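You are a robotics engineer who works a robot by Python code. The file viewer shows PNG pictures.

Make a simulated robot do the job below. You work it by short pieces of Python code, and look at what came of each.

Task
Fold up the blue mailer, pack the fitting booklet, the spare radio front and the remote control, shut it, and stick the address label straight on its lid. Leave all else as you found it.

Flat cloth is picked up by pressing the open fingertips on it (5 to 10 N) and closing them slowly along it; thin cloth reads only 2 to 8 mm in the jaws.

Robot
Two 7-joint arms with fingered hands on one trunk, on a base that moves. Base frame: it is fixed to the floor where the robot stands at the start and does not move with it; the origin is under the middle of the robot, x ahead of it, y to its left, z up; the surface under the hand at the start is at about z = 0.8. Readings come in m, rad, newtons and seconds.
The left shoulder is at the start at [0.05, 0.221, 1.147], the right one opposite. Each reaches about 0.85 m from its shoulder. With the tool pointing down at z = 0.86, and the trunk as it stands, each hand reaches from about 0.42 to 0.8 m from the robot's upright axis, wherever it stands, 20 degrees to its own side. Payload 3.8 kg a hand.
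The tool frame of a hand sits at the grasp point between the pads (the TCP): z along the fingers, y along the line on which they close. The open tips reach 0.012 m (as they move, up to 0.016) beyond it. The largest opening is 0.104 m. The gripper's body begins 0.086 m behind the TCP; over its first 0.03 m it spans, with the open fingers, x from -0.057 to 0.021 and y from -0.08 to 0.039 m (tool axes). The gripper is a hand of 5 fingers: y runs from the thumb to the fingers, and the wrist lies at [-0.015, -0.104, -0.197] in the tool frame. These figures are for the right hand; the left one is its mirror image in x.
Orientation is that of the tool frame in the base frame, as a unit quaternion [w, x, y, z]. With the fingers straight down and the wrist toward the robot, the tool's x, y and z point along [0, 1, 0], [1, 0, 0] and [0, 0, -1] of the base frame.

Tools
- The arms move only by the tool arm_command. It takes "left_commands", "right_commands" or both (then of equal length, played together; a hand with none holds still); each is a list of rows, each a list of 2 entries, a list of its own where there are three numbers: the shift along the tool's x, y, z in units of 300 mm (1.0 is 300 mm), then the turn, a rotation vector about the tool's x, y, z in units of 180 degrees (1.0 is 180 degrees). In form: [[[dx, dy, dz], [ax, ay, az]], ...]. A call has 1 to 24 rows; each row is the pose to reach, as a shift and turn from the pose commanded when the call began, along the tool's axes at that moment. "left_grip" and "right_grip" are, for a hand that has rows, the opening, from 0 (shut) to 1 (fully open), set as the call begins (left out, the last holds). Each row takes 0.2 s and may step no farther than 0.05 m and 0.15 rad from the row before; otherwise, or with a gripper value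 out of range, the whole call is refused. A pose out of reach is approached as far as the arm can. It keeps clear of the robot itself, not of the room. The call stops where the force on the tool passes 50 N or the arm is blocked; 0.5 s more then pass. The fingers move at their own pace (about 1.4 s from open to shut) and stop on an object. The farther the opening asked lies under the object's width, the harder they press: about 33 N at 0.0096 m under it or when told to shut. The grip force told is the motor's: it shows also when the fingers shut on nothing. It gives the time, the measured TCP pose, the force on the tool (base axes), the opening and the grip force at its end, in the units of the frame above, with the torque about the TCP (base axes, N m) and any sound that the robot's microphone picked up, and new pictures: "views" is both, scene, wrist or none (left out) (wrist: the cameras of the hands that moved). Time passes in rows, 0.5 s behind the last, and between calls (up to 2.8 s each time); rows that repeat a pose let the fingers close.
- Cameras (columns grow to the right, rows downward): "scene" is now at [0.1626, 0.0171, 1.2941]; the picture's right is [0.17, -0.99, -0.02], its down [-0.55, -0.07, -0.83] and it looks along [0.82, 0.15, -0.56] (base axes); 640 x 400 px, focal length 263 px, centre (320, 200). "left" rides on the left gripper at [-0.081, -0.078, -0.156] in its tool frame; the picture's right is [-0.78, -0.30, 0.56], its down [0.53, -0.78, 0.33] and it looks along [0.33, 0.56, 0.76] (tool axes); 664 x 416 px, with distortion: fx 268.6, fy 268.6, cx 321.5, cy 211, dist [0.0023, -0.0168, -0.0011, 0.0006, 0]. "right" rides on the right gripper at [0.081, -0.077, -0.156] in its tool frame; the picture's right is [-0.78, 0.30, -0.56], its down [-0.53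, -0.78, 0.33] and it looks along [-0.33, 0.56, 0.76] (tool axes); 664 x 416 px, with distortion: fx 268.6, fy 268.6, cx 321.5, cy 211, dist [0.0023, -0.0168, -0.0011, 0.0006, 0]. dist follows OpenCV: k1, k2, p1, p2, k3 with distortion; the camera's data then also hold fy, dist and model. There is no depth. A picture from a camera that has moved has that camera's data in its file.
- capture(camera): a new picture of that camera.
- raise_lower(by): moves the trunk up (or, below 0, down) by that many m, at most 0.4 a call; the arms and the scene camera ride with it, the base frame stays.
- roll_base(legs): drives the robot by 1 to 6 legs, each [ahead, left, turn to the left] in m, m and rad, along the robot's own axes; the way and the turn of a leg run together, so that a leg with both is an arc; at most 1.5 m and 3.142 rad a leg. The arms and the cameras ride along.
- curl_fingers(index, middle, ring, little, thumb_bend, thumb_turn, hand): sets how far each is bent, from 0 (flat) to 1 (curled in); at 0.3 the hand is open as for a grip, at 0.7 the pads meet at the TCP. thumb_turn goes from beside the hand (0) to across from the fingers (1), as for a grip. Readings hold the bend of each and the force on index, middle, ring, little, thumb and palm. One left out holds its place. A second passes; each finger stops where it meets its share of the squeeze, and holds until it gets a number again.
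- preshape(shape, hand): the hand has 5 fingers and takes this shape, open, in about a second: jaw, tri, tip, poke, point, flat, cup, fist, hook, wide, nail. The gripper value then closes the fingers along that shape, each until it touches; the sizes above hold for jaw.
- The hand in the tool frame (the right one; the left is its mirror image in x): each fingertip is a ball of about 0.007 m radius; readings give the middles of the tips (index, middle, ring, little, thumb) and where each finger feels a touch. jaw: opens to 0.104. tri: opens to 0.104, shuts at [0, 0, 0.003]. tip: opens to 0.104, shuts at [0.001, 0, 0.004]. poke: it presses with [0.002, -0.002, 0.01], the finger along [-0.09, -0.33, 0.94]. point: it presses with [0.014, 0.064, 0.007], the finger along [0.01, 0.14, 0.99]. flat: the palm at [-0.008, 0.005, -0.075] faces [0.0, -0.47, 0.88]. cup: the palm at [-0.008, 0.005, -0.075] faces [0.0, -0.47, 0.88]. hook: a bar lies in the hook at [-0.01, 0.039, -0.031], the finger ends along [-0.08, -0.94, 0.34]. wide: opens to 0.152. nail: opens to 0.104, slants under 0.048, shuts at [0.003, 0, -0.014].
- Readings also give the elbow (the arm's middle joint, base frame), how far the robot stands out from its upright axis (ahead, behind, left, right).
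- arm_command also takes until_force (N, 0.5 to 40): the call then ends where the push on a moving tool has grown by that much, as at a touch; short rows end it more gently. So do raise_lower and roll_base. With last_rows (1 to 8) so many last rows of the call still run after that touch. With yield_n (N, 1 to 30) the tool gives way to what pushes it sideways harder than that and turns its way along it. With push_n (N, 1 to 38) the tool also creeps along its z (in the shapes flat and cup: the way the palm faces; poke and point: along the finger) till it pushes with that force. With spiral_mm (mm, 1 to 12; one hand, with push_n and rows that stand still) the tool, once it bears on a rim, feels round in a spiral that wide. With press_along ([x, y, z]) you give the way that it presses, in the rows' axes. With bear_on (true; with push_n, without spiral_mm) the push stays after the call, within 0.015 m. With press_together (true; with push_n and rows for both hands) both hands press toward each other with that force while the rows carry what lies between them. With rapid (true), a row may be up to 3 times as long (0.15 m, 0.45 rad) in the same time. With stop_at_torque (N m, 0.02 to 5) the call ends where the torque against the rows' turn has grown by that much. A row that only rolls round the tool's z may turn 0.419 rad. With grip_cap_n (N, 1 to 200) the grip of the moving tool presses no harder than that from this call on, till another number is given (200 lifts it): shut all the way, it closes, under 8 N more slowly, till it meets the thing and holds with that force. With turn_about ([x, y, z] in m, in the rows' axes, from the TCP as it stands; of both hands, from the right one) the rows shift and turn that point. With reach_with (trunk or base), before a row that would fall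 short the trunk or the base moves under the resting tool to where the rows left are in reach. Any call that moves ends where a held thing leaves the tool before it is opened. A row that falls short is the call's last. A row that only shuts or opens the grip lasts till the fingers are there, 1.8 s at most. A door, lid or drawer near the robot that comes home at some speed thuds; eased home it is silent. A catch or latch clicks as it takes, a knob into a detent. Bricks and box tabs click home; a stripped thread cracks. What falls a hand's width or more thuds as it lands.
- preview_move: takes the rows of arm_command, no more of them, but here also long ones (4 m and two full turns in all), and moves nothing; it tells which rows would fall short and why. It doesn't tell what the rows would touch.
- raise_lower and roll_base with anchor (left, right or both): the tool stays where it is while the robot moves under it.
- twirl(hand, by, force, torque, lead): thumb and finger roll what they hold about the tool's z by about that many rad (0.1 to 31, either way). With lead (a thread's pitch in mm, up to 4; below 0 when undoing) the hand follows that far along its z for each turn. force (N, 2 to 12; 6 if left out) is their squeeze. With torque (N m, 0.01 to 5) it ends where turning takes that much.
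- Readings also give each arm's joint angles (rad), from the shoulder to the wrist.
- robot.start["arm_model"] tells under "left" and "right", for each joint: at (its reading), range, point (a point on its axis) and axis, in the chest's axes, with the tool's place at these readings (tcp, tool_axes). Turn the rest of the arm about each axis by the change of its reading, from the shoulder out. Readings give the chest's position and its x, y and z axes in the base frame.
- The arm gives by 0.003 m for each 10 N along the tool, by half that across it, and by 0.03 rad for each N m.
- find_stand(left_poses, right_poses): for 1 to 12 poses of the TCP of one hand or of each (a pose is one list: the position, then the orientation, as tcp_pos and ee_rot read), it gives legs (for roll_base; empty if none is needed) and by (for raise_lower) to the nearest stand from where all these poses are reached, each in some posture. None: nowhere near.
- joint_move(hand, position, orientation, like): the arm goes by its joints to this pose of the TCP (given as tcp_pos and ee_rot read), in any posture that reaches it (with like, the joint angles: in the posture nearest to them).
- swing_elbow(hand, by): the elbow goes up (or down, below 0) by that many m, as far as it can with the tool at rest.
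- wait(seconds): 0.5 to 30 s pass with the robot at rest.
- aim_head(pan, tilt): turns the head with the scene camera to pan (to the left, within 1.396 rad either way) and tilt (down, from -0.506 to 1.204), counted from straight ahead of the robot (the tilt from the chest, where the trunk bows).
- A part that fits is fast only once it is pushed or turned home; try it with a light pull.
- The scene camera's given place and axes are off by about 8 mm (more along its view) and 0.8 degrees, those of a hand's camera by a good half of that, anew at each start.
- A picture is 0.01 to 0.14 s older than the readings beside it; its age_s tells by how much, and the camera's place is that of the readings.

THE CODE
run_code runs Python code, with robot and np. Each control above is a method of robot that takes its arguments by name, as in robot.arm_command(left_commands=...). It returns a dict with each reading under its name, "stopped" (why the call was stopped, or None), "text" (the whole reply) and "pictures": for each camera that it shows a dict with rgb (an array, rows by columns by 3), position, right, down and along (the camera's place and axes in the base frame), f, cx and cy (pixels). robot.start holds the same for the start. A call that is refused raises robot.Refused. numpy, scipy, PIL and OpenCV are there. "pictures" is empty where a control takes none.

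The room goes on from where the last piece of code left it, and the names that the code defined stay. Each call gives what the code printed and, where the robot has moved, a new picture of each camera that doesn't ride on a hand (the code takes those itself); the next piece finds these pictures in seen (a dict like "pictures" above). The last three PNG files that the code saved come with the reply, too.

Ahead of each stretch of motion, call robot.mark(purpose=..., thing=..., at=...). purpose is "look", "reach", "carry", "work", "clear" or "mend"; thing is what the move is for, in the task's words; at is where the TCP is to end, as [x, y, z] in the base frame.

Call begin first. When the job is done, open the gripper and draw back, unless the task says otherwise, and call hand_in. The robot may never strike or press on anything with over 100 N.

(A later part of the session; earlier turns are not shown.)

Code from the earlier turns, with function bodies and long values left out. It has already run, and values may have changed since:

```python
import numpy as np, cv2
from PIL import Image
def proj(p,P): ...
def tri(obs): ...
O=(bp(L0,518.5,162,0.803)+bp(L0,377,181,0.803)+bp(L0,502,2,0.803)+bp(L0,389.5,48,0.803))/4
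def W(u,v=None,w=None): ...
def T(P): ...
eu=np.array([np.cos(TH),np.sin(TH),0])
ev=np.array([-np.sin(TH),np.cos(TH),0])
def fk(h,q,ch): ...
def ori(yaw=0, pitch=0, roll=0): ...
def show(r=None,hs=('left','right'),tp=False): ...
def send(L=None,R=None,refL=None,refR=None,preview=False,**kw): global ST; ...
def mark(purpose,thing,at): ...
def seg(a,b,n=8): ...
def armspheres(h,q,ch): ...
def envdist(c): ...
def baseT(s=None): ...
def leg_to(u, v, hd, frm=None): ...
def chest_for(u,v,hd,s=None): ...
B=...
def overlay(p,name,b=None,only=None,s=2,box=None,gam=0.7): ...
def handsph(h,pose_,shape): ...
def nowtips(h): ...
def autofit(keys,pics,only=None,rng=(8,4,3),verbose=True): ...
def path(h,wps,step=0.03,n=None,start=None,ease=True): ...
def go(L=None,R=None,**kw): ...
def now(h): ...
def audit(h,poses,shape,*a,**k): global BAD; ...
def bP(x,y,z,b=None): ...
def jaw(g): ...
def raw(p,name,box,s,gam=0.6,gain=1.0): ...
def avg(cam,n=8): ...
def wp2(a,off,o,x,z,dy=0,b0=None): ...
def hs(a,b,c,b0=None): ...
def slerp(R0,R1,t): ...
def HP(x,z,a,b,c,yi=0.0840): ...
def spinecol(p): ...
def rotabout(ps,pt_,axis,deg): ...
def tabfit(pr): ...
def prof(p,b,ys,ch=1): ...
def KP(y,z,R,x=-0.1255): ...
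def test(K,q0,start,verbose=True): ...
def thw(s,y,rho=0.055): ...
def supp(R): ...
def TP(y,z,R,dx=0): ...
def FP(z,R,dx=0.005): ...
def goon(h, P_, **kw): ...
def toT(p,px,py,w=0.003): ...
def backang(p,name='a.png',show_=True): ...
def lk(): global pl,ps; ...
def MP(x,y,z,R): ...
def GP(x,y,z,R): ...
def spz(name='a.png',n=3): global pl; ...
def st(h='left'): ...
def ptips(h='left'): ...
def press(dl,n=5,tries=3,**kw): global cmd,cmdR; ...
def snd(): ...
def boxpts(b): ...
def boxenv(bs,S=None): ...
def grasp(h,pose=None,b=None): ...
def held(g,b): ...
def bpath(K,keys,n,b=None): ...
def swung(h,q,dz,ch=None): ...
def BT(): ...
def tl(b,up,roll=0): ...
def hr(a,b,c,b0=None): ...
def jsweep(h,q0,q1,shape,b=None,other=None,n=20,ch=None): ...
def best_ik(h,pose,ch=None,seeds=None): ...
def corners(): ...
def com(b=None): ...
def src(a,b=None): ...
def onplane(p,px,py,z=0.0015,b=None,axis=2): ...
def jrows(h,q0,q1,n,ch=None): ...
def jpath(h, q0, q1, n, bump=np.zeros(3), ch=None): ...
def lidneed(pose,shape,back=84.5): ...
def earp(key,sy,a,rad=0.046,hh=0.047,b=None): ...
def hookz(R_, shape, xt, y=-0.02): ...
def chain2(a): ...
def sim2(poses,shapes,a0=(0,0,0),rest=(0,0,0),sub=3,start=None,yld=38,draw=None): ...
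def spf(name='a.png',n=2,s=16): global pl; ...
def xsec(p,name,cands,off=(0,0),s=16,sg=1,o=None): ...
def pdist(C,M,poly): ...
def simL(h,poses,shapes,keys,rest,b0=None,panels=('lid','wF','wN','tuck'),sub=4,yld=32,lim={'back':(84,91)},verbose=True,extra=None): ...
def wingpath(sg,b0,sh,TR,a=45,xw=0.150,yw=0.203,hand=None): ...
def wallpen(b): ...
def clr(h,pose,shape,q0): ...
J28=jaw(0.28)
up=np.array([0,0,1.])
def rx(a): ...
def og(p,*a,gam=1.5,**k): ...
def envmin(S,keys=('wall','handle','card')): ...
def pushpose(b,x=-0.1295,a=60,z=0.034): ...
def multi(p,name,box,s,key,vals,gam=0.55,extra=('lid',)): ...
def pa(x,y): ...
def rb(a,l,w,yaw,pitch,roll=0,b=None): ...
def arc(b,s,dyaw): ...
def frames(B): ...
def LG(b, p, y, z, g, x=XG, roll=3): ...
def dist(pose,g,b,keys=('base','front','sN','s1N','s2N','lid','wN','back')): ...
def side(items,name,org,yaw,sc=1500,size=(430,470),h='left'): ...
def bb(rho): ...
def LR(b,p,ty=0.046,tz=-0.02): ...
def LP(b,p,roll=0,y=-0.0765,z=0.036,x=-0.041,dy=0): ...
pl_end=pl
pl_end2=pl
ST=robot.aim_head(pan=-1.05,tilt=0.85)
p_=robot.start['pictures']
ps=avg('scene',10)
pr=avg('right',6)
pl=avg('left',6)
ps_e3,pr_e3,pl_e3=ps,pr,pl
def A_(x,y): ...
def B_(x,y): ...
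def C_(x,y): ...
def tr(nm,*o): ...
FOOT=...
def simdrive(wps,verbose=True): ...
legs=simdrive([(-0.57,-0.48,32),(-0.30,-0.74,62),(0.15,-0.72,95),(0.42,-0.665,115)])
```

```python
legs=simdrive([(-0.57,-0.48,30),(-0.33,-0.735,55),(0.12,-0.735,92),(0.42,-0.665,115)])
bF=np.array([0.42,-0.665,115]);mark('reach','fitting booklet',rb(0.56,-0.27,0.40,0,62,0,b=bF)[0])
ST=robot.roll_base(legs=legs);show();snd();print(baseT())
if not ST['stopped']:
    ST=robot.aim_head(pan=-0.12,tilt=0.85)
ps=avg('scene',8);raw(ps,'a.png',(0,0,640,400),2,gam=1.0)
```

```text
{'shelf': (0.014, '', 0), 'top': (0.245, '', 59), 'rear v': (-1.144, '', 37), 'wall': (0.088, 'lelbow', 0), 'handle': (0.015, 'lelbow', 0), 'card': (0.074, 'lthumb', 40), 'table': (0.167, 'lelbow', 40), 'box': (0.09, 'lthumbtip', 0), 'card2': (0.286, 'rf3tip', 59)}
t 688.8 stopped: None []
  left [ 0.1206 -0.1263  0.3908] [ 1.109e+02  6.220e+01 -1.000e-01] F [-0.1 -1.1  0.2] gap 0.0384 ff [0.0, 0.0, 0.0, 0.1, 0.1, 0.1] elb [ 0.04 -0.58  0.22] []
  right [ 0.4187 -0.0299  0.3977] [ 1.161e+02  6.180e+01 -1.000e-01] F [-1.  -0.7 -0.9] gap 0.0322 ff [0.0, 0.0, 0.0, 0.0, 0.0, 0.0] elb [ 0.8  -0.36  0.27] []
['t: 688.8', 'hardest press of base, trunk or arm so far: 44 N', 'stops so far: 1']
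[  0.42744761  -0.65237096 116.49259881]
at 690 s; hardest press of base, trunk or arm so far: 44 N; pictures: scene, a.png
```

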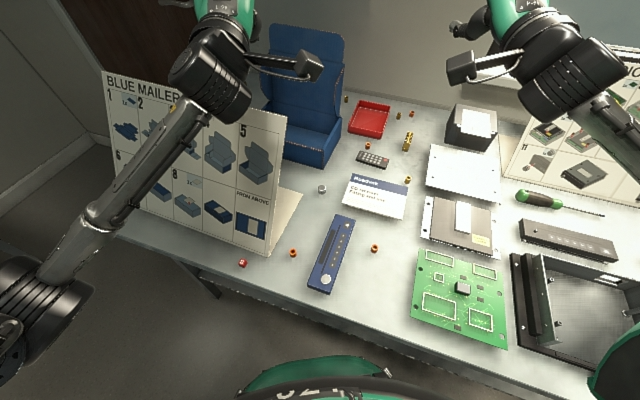

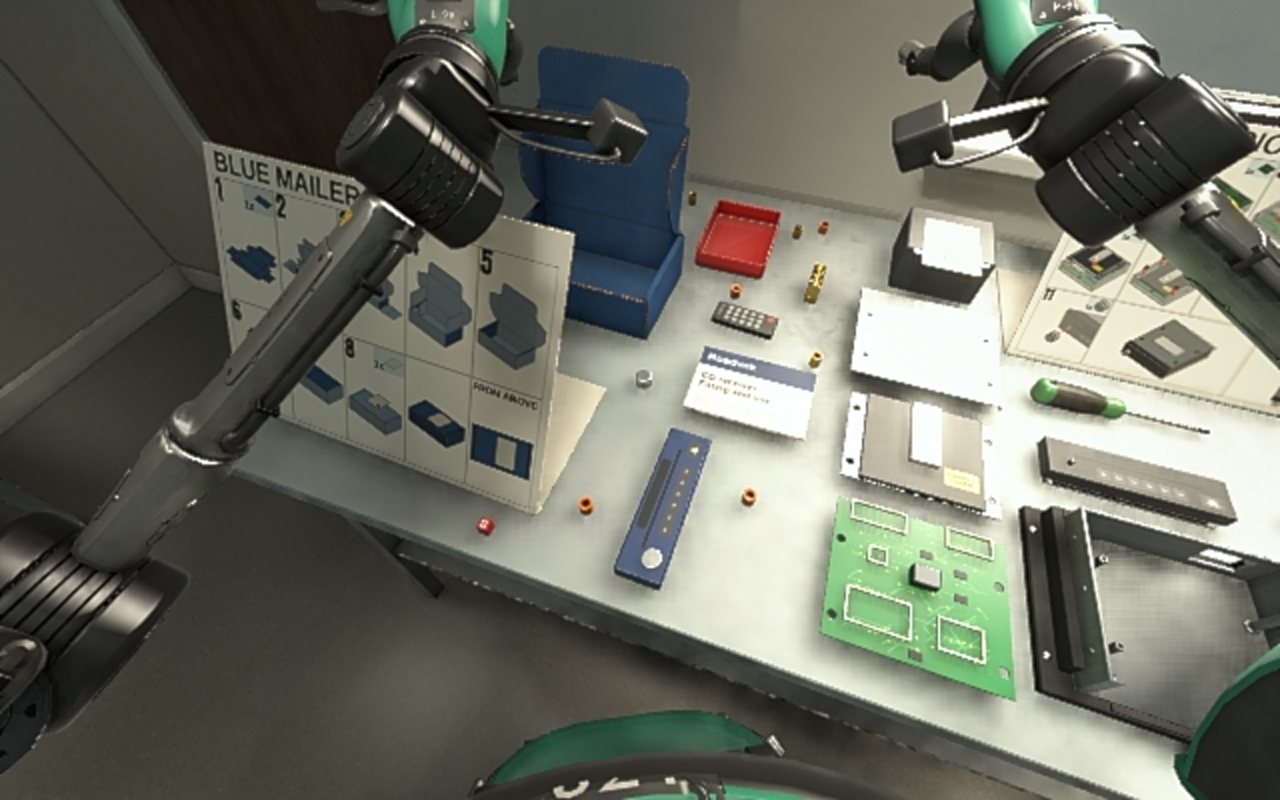

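```python
ps=avg('scene',24);ps_f=ps
def rect(p,o,e1,e2,n1,n2,res,gam=0.8):
    a,b=np.meshgrid(np.arange(int(n1/res))*res,np.arange(int(n2/res))*res)
    Q=np.array([W(o)])+(a.ravel()[:,None]*e1+b.ravel()[:,None]*e2)@BT().T
    uv=proj(p,Q).astype(np.float32);im=cv2.remap(p['rgb'],uv[:,0].reshape(a.shape),uv[:,1].reshape(a.shape),cv2.INTER_CUBIC);return (255*np.clip(im/im.max(),0,1)**gam).astype(np.uint8)
dn=np.array([0,-0.14,-0.277]);dn/=np.linalg.norm(dn)
Image.fromarray(rect(ps,np.array([-0.1,-0.2,0.277])-0.02*dn,np.array([1,0,0.]),dn,0.32,0.35,0.0003)).save('a.png')
raw(ps,'b.png',(160,165,290,260),9,gam=0.8);raw(ps,'c.png',(430,90,510,165),12,gam=1.6)
```

```text
at 690 s; hardest press of base, trunk or arm so far: 44 N; pictures: a.png, b.png, c.png
```

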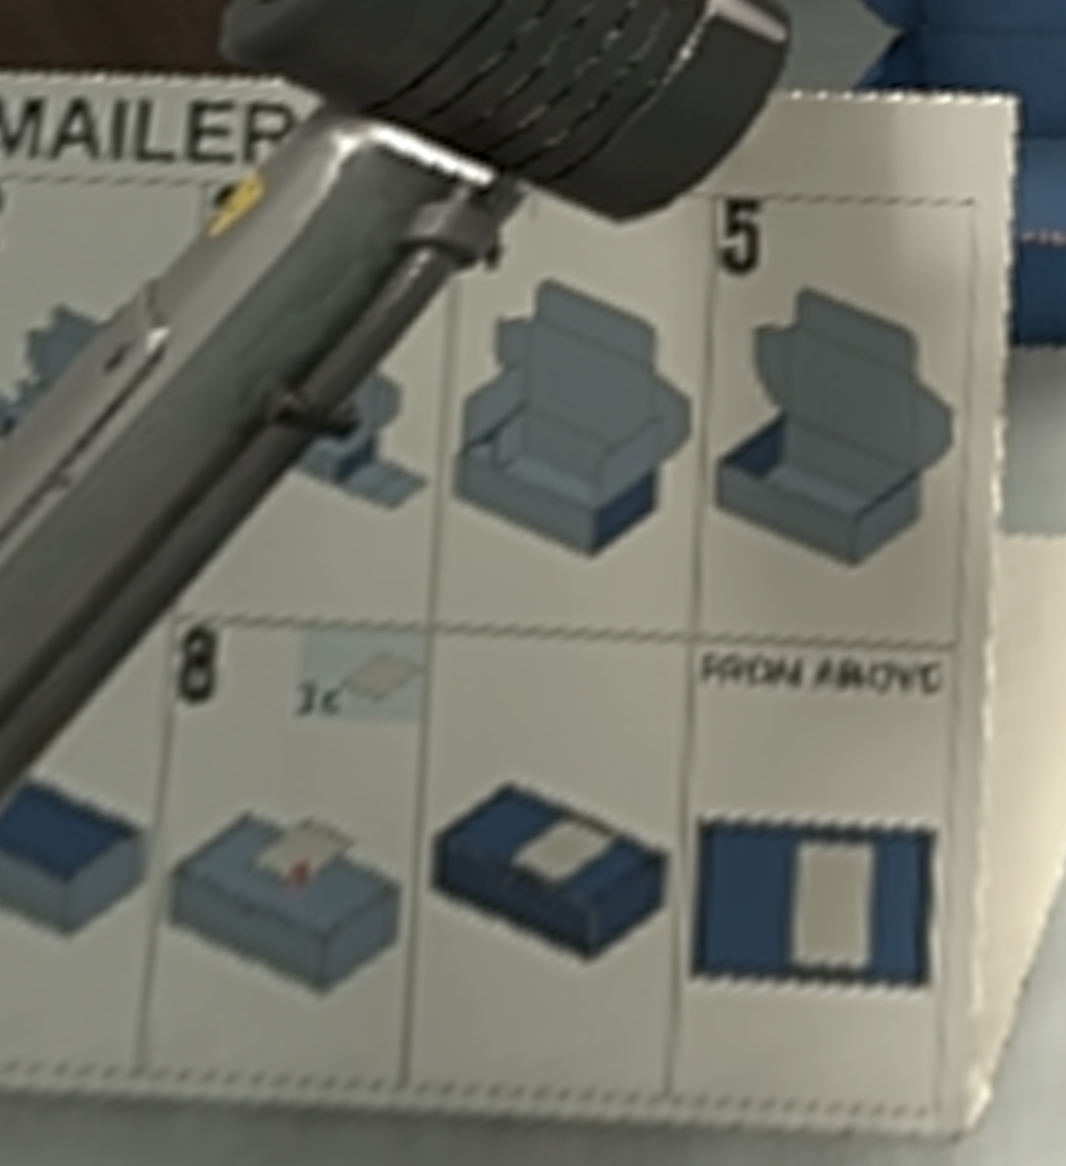

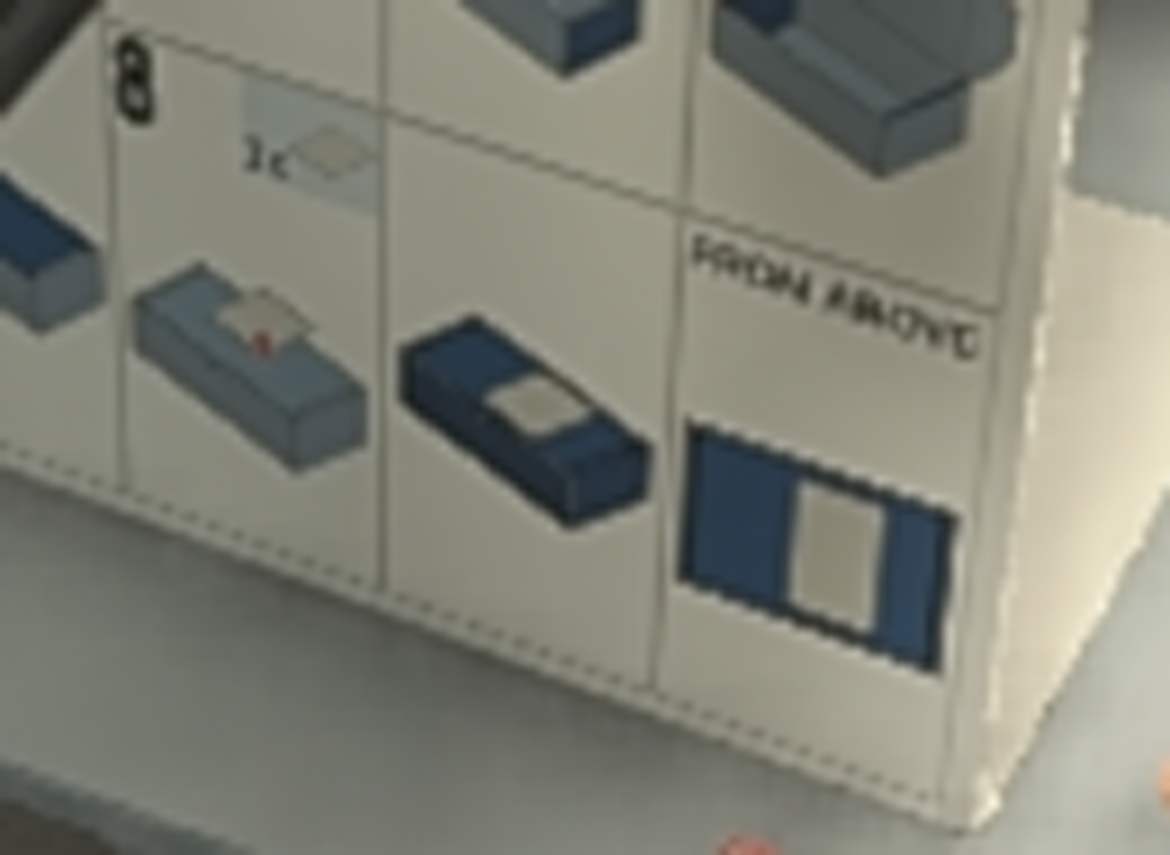

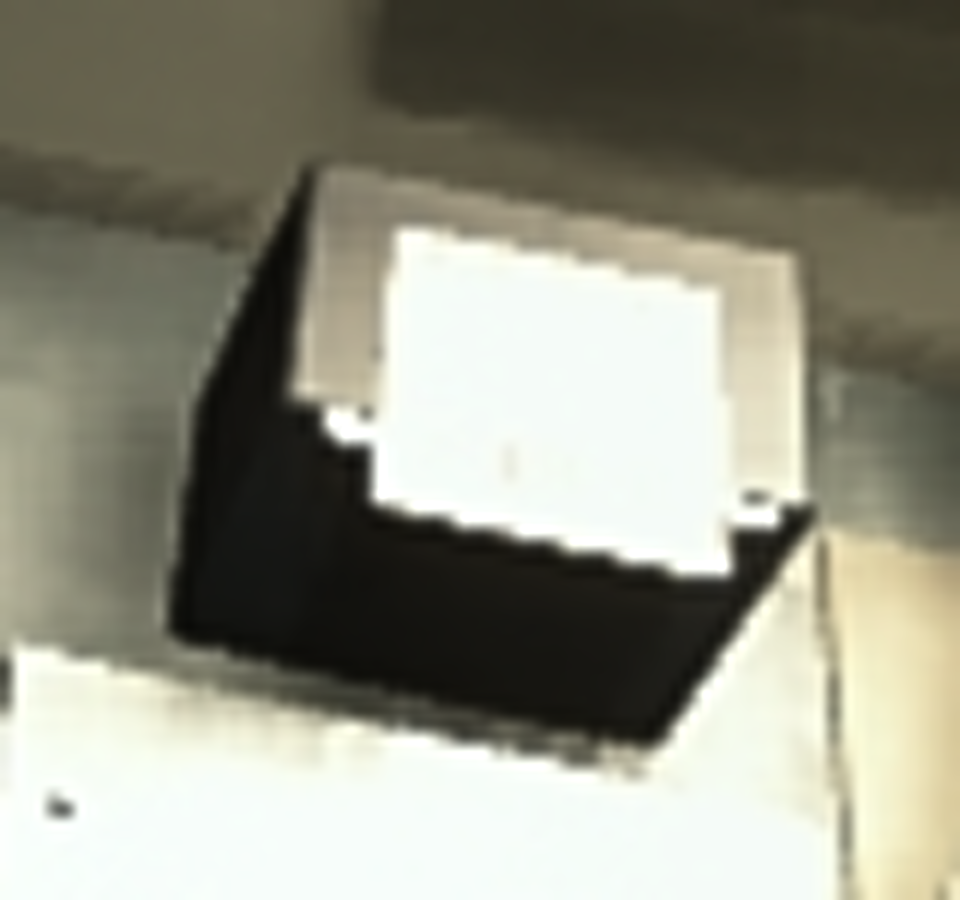

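```python
Image.fromarray(og(ps,0.15,0.60,-0.44,0.15,w=0.0,res=0.0005,gam=1.0)[::-1,::-1].transpose(1,0,2)[::-1].copy()).save('a.png')
def top(p,name,u0,u1,v0,v1,w=0.0,res=0.0005,gam=1.0,grid=0.05):
    us=np.arange(u0,u1,res);vs=np.arange(v1,v0,-res);U,V=np.meshgrid(us,vs)
    uv=proj(p,O+U.ravel()[:,None]*eu+V.ravel()[:,None]*ev+w*up).astype(np.float32)
    im=cv2.remap(p['rgb'],uv[:,0].reshape(U.shape),uv[:,1].reshape(U.shape),cv2.INTER_CUBIC);im=(255*(im/255.)**gam).astype(np.uint8);ov=im.copy()
    for g in np.arange(np.ceil(u0/grid)*grid,u1,grid): c=int(round((g-u0)/res));cv2.line(ov,(c,0),(c,im.shape[0]),(255,255,0),1);[cv2.putText(a,'%.2f'%g,(c+2,12),0,0.45,(255,0,0),1) for a in(im,ov)]
    for g in np.arange(np.ceil(v0/grid)*grid,v1,grid): r_=int(round((v1-g)/res));cv2.line(ov,(0,r_),(im.shape[1],r_),(255,255,0),1);[cv2.putText(a,'%.2f'%g,(2,r_-2),0,0.45,(255,0,0),1) for a in(im,ov)]
    Image.fromarray(cv2.addWeighted(im,0.65,ov,0.35,0)).save(name)
top(ps,'a.png',0.15,0.60,-0.44,0.15)
overlay(ps,'b.png',s=6,box=(240,15,380,185),only=['base','front','lid','tuck','wF','wN','sF'])
raw(ps,'c.png',(300,130,430,300),6,gam=1.3);print(T(ps['position']).round(3))
```

```text
[ 0.379 -0.544  0.539]
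at 690 s; hardest press of base, trunk or arm so far: 44 N; pictures: a.png, b.png, c.png
```

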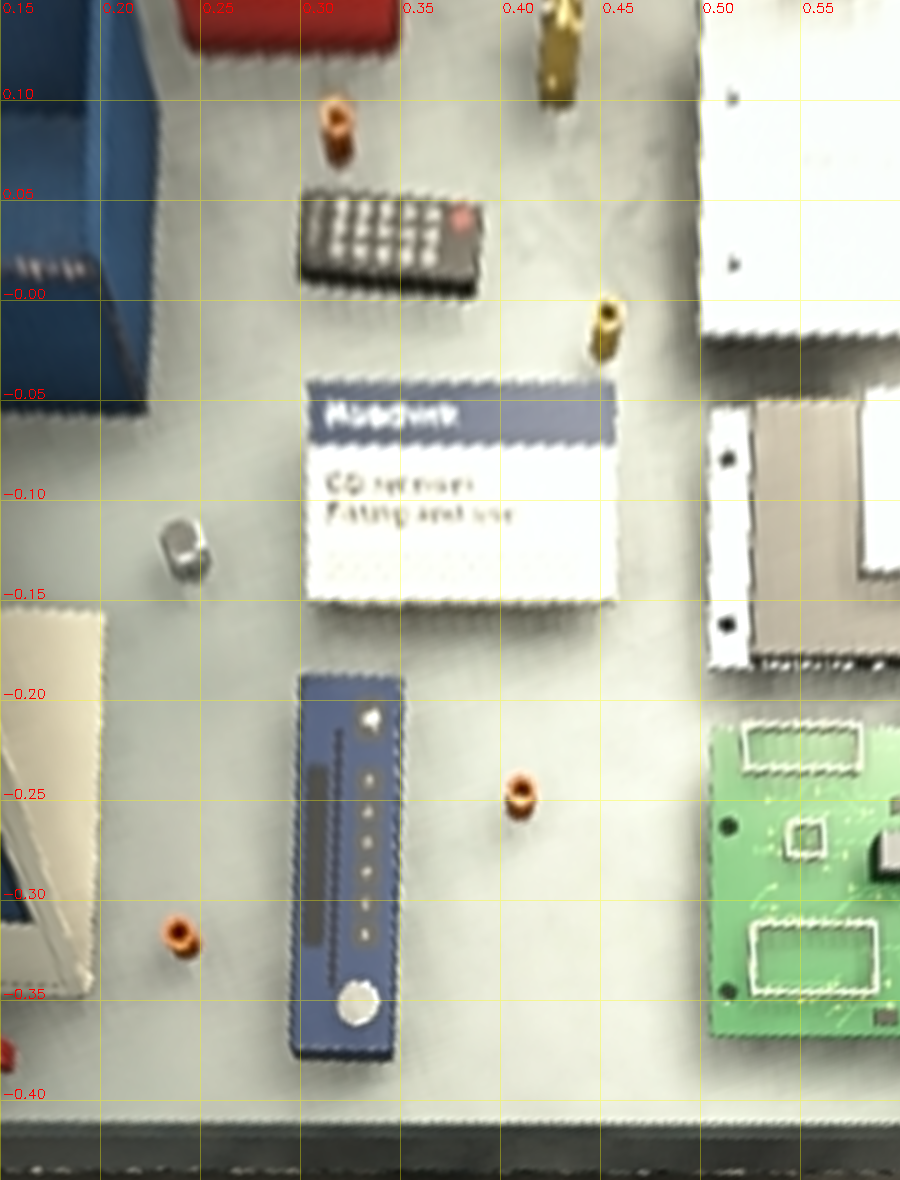

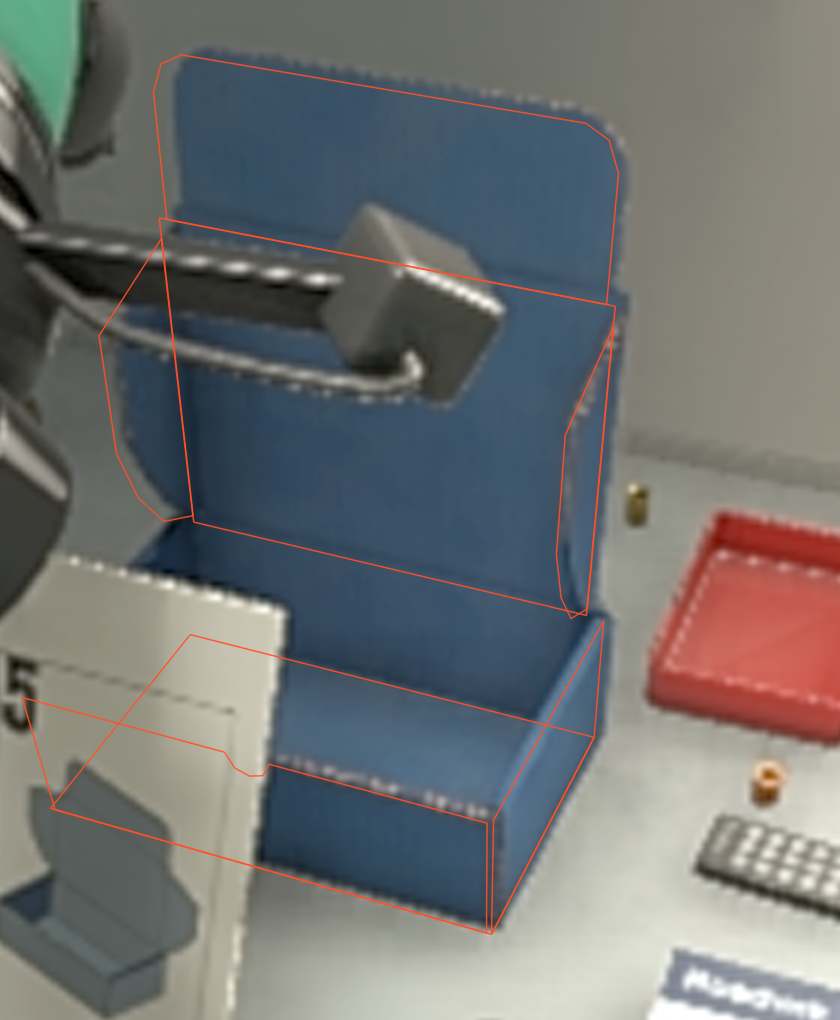

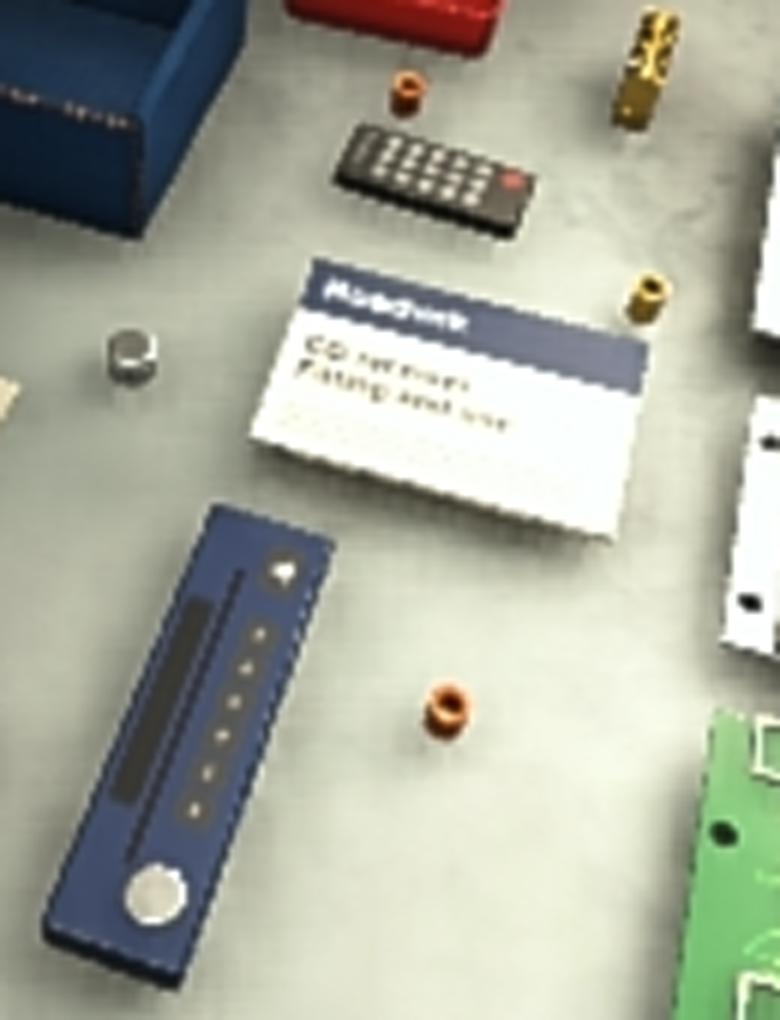

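```python
def F_(x,y): return (ps_f,300+x/6-0.42,130+y/6-0.42)
tr('book top rear-left',F_(315,258),A_(488,455),B_(450,638),C_(622,360))
tr('book top rear-right',F_(650,342),A_(522,193),B_(380,463))
tr('book top front-left',F_(251,433),A_(942,402),B_(720,545))
tr('book band L',F_(299,308),A_(607,441),B_(528,612),C_(780,453))
tr('remote red',F_(512,180),A_(231,384),B_(179,650),C_(477,15))
tr('remote FR top',F_(519,220),A_(322,367),B_(272,620),C_(606,60))
tr('knob top',F_(130,349),A_(787,585),B_(692,668),C_(715,835))
tr('orange top',F_(407,81),A_(72,494),B_(55,783),C_(132,60))
tr('yellow top',F_(651,285),A_(410,226),B_(289,497))
tr('radio rear-left top',F_(213,504),A_(1102,402))
tr('radio rear-right top',F_(336,542),A_(1090,295))
tr('radio front-left top',F_(44,920),B_(1185,388))
tr('radio front-right top',F_(184,968),B_(1150,345))
tr('orange2 top',F_(450,701),A_(1292,150))
tr('card corner',(ps_f,240+287/6-0.42,15+607/6-0.42),B_(565,168))
for h_ in (0.012,0.016,0.02): print(h_,[toT(*F_(x,y),h_)[:2].round(4).tolist() for x,y in((315,258),(650,342),(614,535),(251,433))])
raw(ps_f,'a.png',(495,30,640,300),4,gam=1.3)
```

```text
book top rear-left [ 0.3065 -0.0653  0.023 ] [0.9, 1.3, 1.8, 1.8]
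book top rear-right [ 0.4533 -0.0649  0.0215] [1.4, 0.9, 2.1]
book top front-left [ 0.3061 -0.1682  0.0215] [1.6, 0.8, 1.6]
book band L [ 0.3075 -0.0947  0.0217] [0.8, 1.1, 1.1, 1.6]
remote red [0.38   0.0232 0.0131] [0.8, 0.7, 1.8, 1.4]
remote FR top [ 0.3865 -0.0053  0.0107] [2.5, 1.2, 3.3, 2.3]
knob top [ 0.2448 -0.1358  0.015 ] [0.9, 0.6, 2.1, 2.5]
orange top [0.3181 0.0673 0.0187] [1.0, 0.3, 2.6, 1.0]
yellow top [ 0.4497 -0.0299  0.0206] [1.1, 1.1, 1.9]
radio rear-left top [ 0.3022 -0.1997  0.0178] [0.0, 0.0]
radio rear-right top [ 0.352  -0.2016  0.0162] [0.7, 1.4]
radio front-left top [ 0.2973 -0.3816  0.0189] [1.7, 1.1]
radio front-right top [ 0.3454 -0.3823  0.0169] [2.4, 1.6]
orange2 top [ 0.4087 -0.2542  0.016 ] [0.7, 1.2]
card corner [ 0.1958 -0.1968  0.2532] [5.5, 6.8]
0.012 [[0.3055, -0.0521], [0.456, -0.0514], [0.4561, -0.1571], [0.3058, -0.1566]]
0.016 [[0.3061, -0.0558], [0.4554, -0.0552], [0.4555, -0.16], [0.3064, -0.1596]]
0.02 [[0.3066, -0.0596], [0.4548, -0.0589], [0.4549, -0.163], [0.3069, -0.1625]]
at 690 s; hardest press of base, trunk or arm so far: 44 N; pictures: a.png
```

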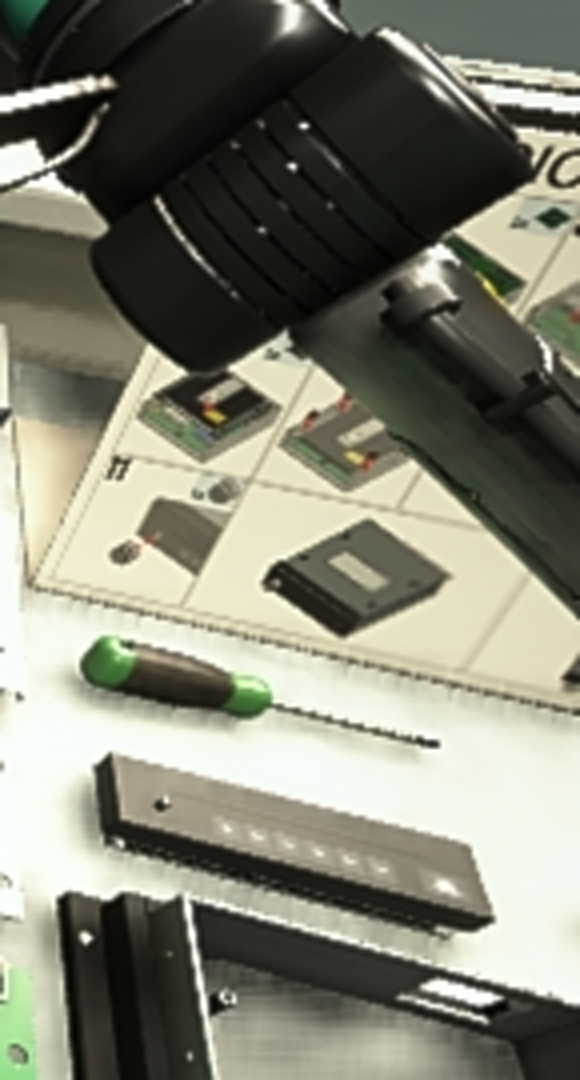

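```python
autofit(['u','v','yaw','lid'],[ps_f,pl_end2,ps_e3],rng=(5,3),only=['base','front','lid','tuck','sF','wF'])
POSTS=[(-0.197,0.24),(0.183,0.28),(0.245,-0.136),(0.318,0.068),(0.45,-0.029),(0.409,-0.254),(0.243,-0.322)]
Rb=frames(B)['base'][:3,:3];bx,by,bz=Rb.T
def RP_(b,p=-12,roll=12,z=0.042,x=0.055,dy=7): return (bP(x,-0.0765,z,b),ori(90+b['yaw']+dy,p,roll))
GA=RP_(B);bN=dict(B,u=0.158,v=-0.022,yaw=22)
PRa=path('right',[(np.array([0.33,-0.04,0.25]),ori(106,22,12)),(GA[0]+np.array([0.035,0.0,0.095]),ori(97,-6,12)),(GA[0]+0.048*up,GA[1])],step=0.04)
PRb=path('right',[GA],n=3,start=PRa[-1])
print(len(PRa));S,q=audit('right',PRa+PRb,jaw(0.33),other=now('left'),lim=0.025);print([np.round(s[0],2) for s in S if s[2] in('elbow',)])
bs=bpath([[B['u'],B['v'],B['yaw']],[0.136,-0.003,10],[bN['u'],bN['v'],bN['yaw']]],['u','v','yaw'],6)
PRc=[RP_(b) for b in bs];S,q=audit('right',PRc,jaw(0.05),bs=bs,q0=q,other=now('left'),skip=('front',));boxenv(bs)
send(R=PRa+PRb+PRc,preview=True)
```

```text
{'u': 0.1079, 'v': 0.0161, 'yaw': -2.3, 'lid': -2.7} n [135, 149, 94] med 0.84
13
right err 0.000 {'front': (0.013, 'f0tip', 13), 'card': (0.011, 'wrist', 13), 'other': (0.013, 'cam', 'thumb', 10), 'eFF': (0.006, 'f3', 15), 'sF': (0.006, 'f3', 15), 's2F': (0.0, 'f3', 15), 's1F': (0.0, 'f3', 15), 'base': (0.022, 'f1tip', 15)} min|j6| 0.82 limit j4 0.23 q [ 0.99  0.03 -0.74  0.89  0.35 -1.21  0.99]
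[array([ 0.49, -0.31,  0.25])]
right err 0.000 {'eFF': (0.004, 'f3', 0), 'sF': (0.005, 'f3', 0), 's1F': (-0.0, 'f3', 0), 's2F': (-0.0, 'f3', 0), 'card': (0.025, 'wrist', 0), 'post': (0.044, 'thumbtip', 5)} min|j6| 1.22 limit j2 0.47 q [ 0.85  0.3  -0.69  1.21  0.65 -1.23  0.49]
box {'rib': (0.043, 5), 'post': (0.059, 5), 'wall': (0.245, 1), 'handle': (0.429, 0), 'card': (0.15, 5)}
every row is in reach
right fingertips at the last pose, as now bent (base frame): [[0.854, -0.164, 0.836], [0.87, -0.165, 0.833], [0.888, -0.164, 0.833], [0.904, -0.16, 0.841], [0.861, -0.21, 0.845]]
at 690 s; hardest press of base, trunk or arm so far: 44 N; pictures: scene
```

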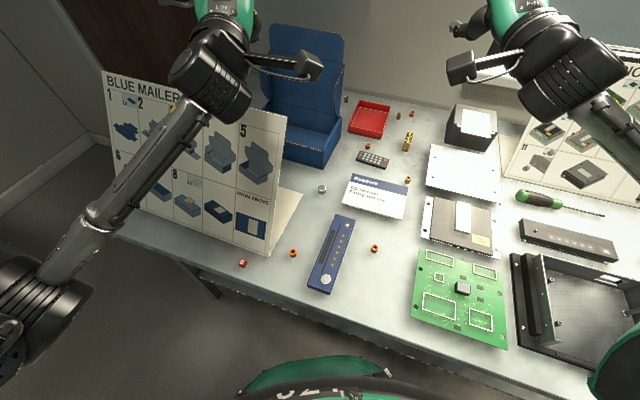

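```python
TLw=rb(0.55,0.23,0.39,-2,62,0)
GA=RP_(B,p=-21,roll=10,x=0.042)
PRa=path('right',[(np.array([0.33,-0.03,0.25]),ori(106,18,12)),(GA[0]+np.array([0.04,0.012,0.10]),ori(97,-14,12)),(GA[0]+0.05*up+0.004*by,GA[1])],step=0.04)
PLa=path('left',[TLw],n=8);PLa+=[PLa[-1]]*(len(PRa)-8)
PRb=path('right',[GA],n=3,start=PRa[-1])
SL,qL=audit('left',PLa,J28)
print(len(PRa));S,q=audit('right',PRa+PRb,jaw(0.33),other=SL,lim=0.025);print([np.round(s[0],2) for s in S if s[2] in('elbow',)])
PRc=[RP_(b,p=p_,roll=10,x=0.042) for b,p_ in zip(bs,np.linspace(-21,-12,6))];S,q=audit('right',PRc,jaw(0.05),bs=bs,q0=q,other=SL,skip=('front',))
send(R=PRa+PRb+PRc,preview=True)
```

```text
left err 0.000 {} min|j6| 0.83 limit j4 0.17 q [ 0.39  1.03 -0.29  2.34 -0.19 -0.83  1.18]
13
right err 0.000 {'front': (0.011, 'f0tip', 15), 'card': (0.048, 'wrist', 14), 'table': (0.022, 'f1tip', 15), 'eFF': (0.02, 'f3', 15), 'sF': (0.021, 'f3', 15), 's2F': (0.016, 'f3', 15), 's1F': (0.016, 'f3', 15), 'base': (0.019, 'f1tip', 15)} min|j6| 0.82 limit j4 0.23 q [ 1.24 -0.16 -0.72  0.34  0.52 -1.13  0.8 ]
[array([ 0.43, -0.31,  0.32])]
right err 0.000 {'s1F': (0.013, 'f3', 1), 's2F': (0.013, 'f3', 1), 'card': (0.044, 'wrist', 1), 'post': (0.041, 'thumbtip', 5)} min|j6| 1.20 limit j2 0.32 q [ 0.88  0.27 -0.73  1.19  0.61 -1.24  0.53]
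every row is in reach
right fingertips at the last pose, as now bent (base frame): [[0.842, -0.162, 0.836], [0.857, -0.163, 0.833], [0.876, -0.162, 0.834], [0.892, -0.158, 0.842], [0.848, -0.208, 0.845]]
at 690 s; hardest press of base, trunk or arm so far: 44 N; pictures: scene
```

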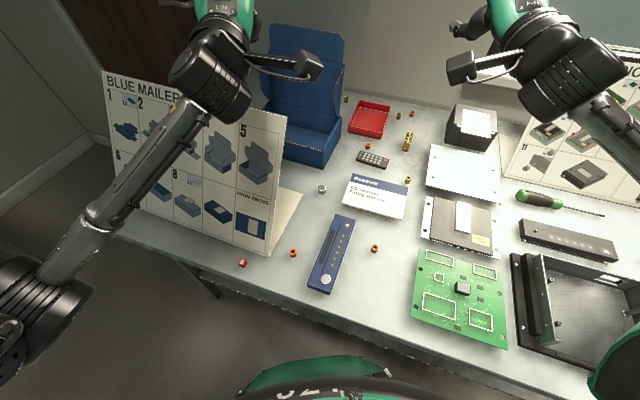

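```python
GA=RP_(B,p=-19,roll=10,x=0.044)
PRa=path('right',[(np.array([0.33,-0.03,0.25]),ori(106,18,12)),(GA[0]+np.array([0.04,0.012,0.10]),ori(97,-12,12)),(GA[0]+0.05*up+0.004*by,GA[1])],step=0.04)
PLa=path('left',[TLw],n=8);PLa+=[PLa[-1]]*(len(PRa)-8)
mark('reach','blue mailer',GA[0])
r=send(L=PLa,R=PRa,right_grip=0.33);show();snd();assert not r['stopped']
ps=avg('scene',3);pr=avg('right',3)
autofit(['u','v','yaw','lid'],[ps,pr],rng=(6,4,3),only=['base','front','lid','tuck','sF','wF','sN']);st('right')
overlay(pr,'c.png',s=2,only=['base','front','lid','tuck','wF','wN'])
```

```text
t 693.6 stopped: None []
  left [-0.0217 -0.2634  0.391 ] [1.143e+02 6.200e+01 1.000e-01] F [-0.4  0.  -0.1] gap 0.0384 ff [0.0, 0.1, 0.0, 0.0, 0.1, 0.0] elb [-0.04 -0.77  0.27] []
  right [ 0.1485 -0.0593  0.0948] [ 94.7 -19.2  10.1] F [ 0.5 -0.5 -0.6] gap 0.0347 ff [0.0, 0.0, 0.0, 0.1, 0.0, 0.0] elb [ 0.46 -0.3   0.31] []
['t: 693.6', 'hardest press of base, trunk or arm so far: 44 N', 'stops so far: 1']
{'u': 0.1092, 'v': 0.0177, 'yaw': -2.1, 'lid': -3.0} n [94, 78] med 0.26
tips [[32.0, -54.6, 83.1], [49.0, -53.4, 79.7], [66.0, -49.7, 80.7], [79.8, -41.5, 88.3], [46.3, -99.5, 97.9]]
touch []
at 694 s; hardest press of base, trunk or arm so far: 44 N; pictures: scene, c.png
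```

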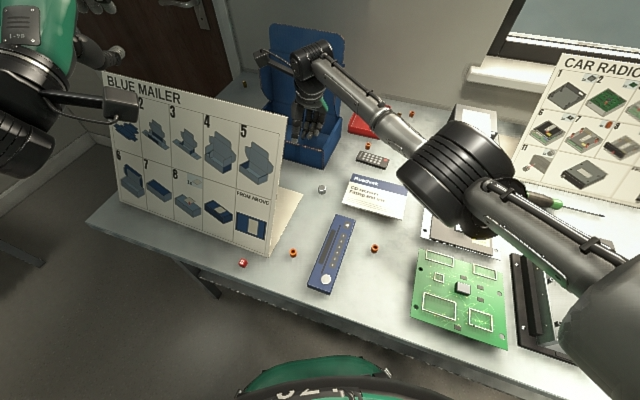

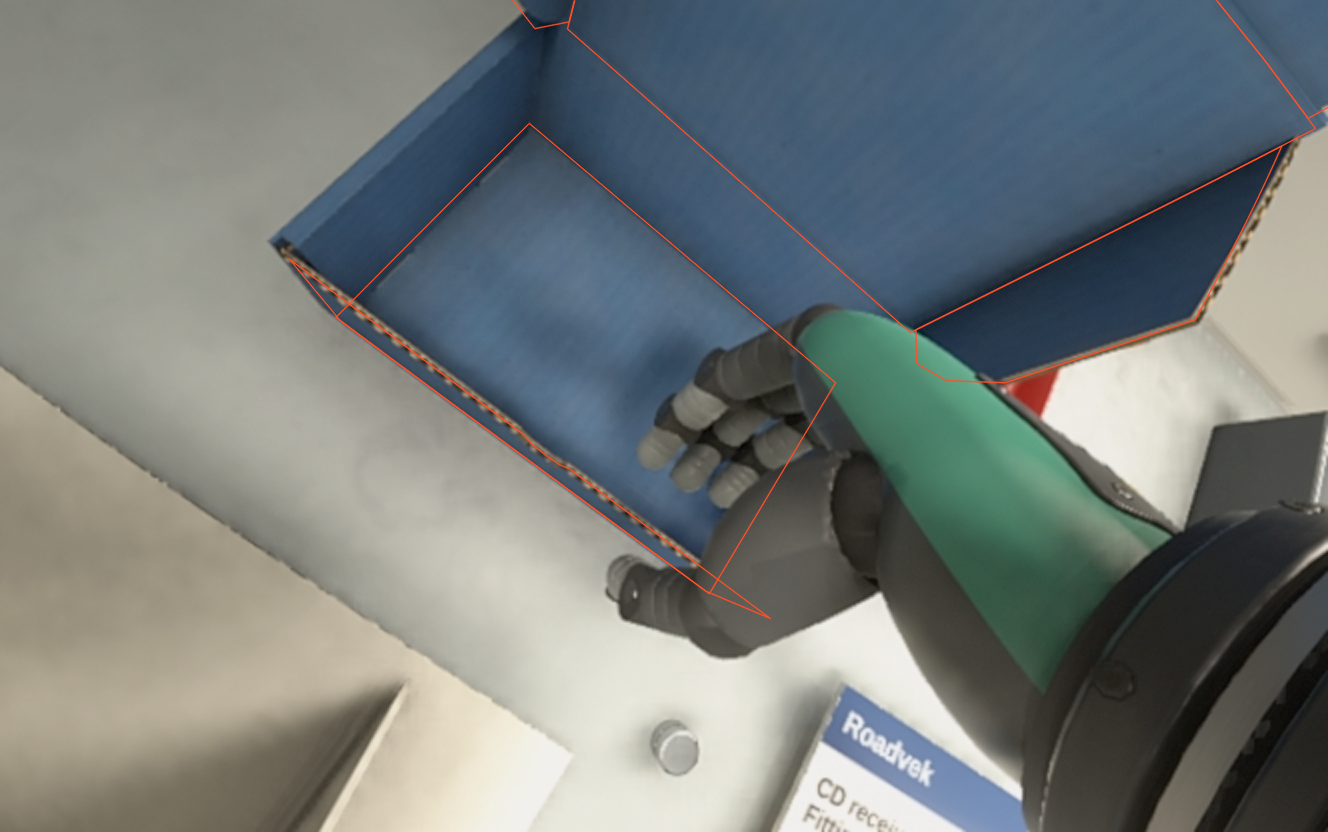

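```python
Rb=frames(B)['base'][:3,:3];bx,by,bz=Rb.T
GA=RP_(B,p=-19,roll=10,x=0.044,z=0.044);GA=(GA[0]+0.001*by,GA[1])
r=go(R=path('right',[GA],n=3))
r=send(R=[GA]*4,refR=GA,right_grip=0,grip_cap_n=13);show(hs=('right',));st('right')
if ST['right_finger_gap']>0.008: ST=robot.wait(seconds=0.5);show(hs=('right',))
bs=bpath([[B['u'],B['v'],B['yaw']],[0.136,-0.003,10],[bN['u'],bN['v'],bN['yaw']-1]],['u','v','yaw'],6)
PRc=[RP_(b,p=p_,roll=10,x=0.044,z=0.0435) for b,p_ in zip(bs,np.linspace(-18,-11,6))]
mark('carry','blue mailer',PRc[-1][0])
r=send(R=PRc,refR=GA);cmd=PRc[-1];show(hs=('right',));snd()
B.update(bs[-1]);ps=avg('scene',3);pr=avg('right',3)
autofit(['u','v','yaw','lid'],[ps,pr],rng=(12,8,4,3),only=['base','front','lid','tuck','sF','wF','sN']);st('right')
overlay(pr,'c.png',s=2,only=['base','front','lid','tuck','wF','wN']);top(ps,'a.png',0.0,0.5,-0.25,0.2)
```

```text
t 697.0 stopped: None []
  right [ 0.1498 -0.0578  0.0463] [ 95.1 -18.4  10.1] F [-0.9  0.2  1.5] gap 0.003 ff [5.4, 5.0, 1.7, 0.1, 11.6, 0.0] elb [ 0.45 -0.3   0.31] [('right_mean force', [0.02, -0.03, 0.3]), ('right_touch', [[0.0057, 0.0006, 0.0052], [-0.009, -0.0001, 0.0067], [-0.0275, -0.0049, 0.0021], None, [0.0008, -0.005, 0.0]])]
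tips [[36.4, -71.3, 41.6], [53.0, -70.5, 38.1], [71.0, -70.3, 39.8], [84.7, -63.0, 48.1], [43.7, -83.7, 46.9]]
touch [[37.1, -75.8, 40.8], [51.4, -75.2, 37.0], [70.9, -75.8, 39.6], None, [43.5, -78.7, 46.5]]
t 698.6 stopped: None []
  right [ 0.2265 -0.0768  0.0457] [118.3 -10.6   9.9] F [-0.7  0.3  2.3] gap 0.0026 ff [7.2, 2.7, 0.5, 0.1, 9.9, 0.1] elb [ 0.58 -0.28  0.25] [('right_touch', [[0.0071, 0.0024, 0.0042], [-0.0103, -0.003, 0.0056], [-0.0262, -0.0069, 0.001], None, [0.0003, -0.0041, 0.0001]])]
['t: 698.6', 'hardest press of base, trunk or arm so far: 44 N', 'stops so far: 1']
{'u': 0.1658, 'v': -0.0168, 'yaw': 14.3, 'lid': -2.5} n [112, 64] med 0.6
tips [[36.5, -70.1, 41.6], [53.9, -68.2, 39.0], [69.9, -69.2, 39.6], [84.2, -58.8, 48.3], [45.0, -82.5, 43.9]]
touch [[36.1, -73.5, 40.9], [54.0, -74.8, 37.6], [70.8, -73.6, 40.0], None, [44.8, -77.1, 44.9]]
at 699 s; hardest press of base, trunk or arm so far: 44 N; pictures: scene, c.png, a.png
```

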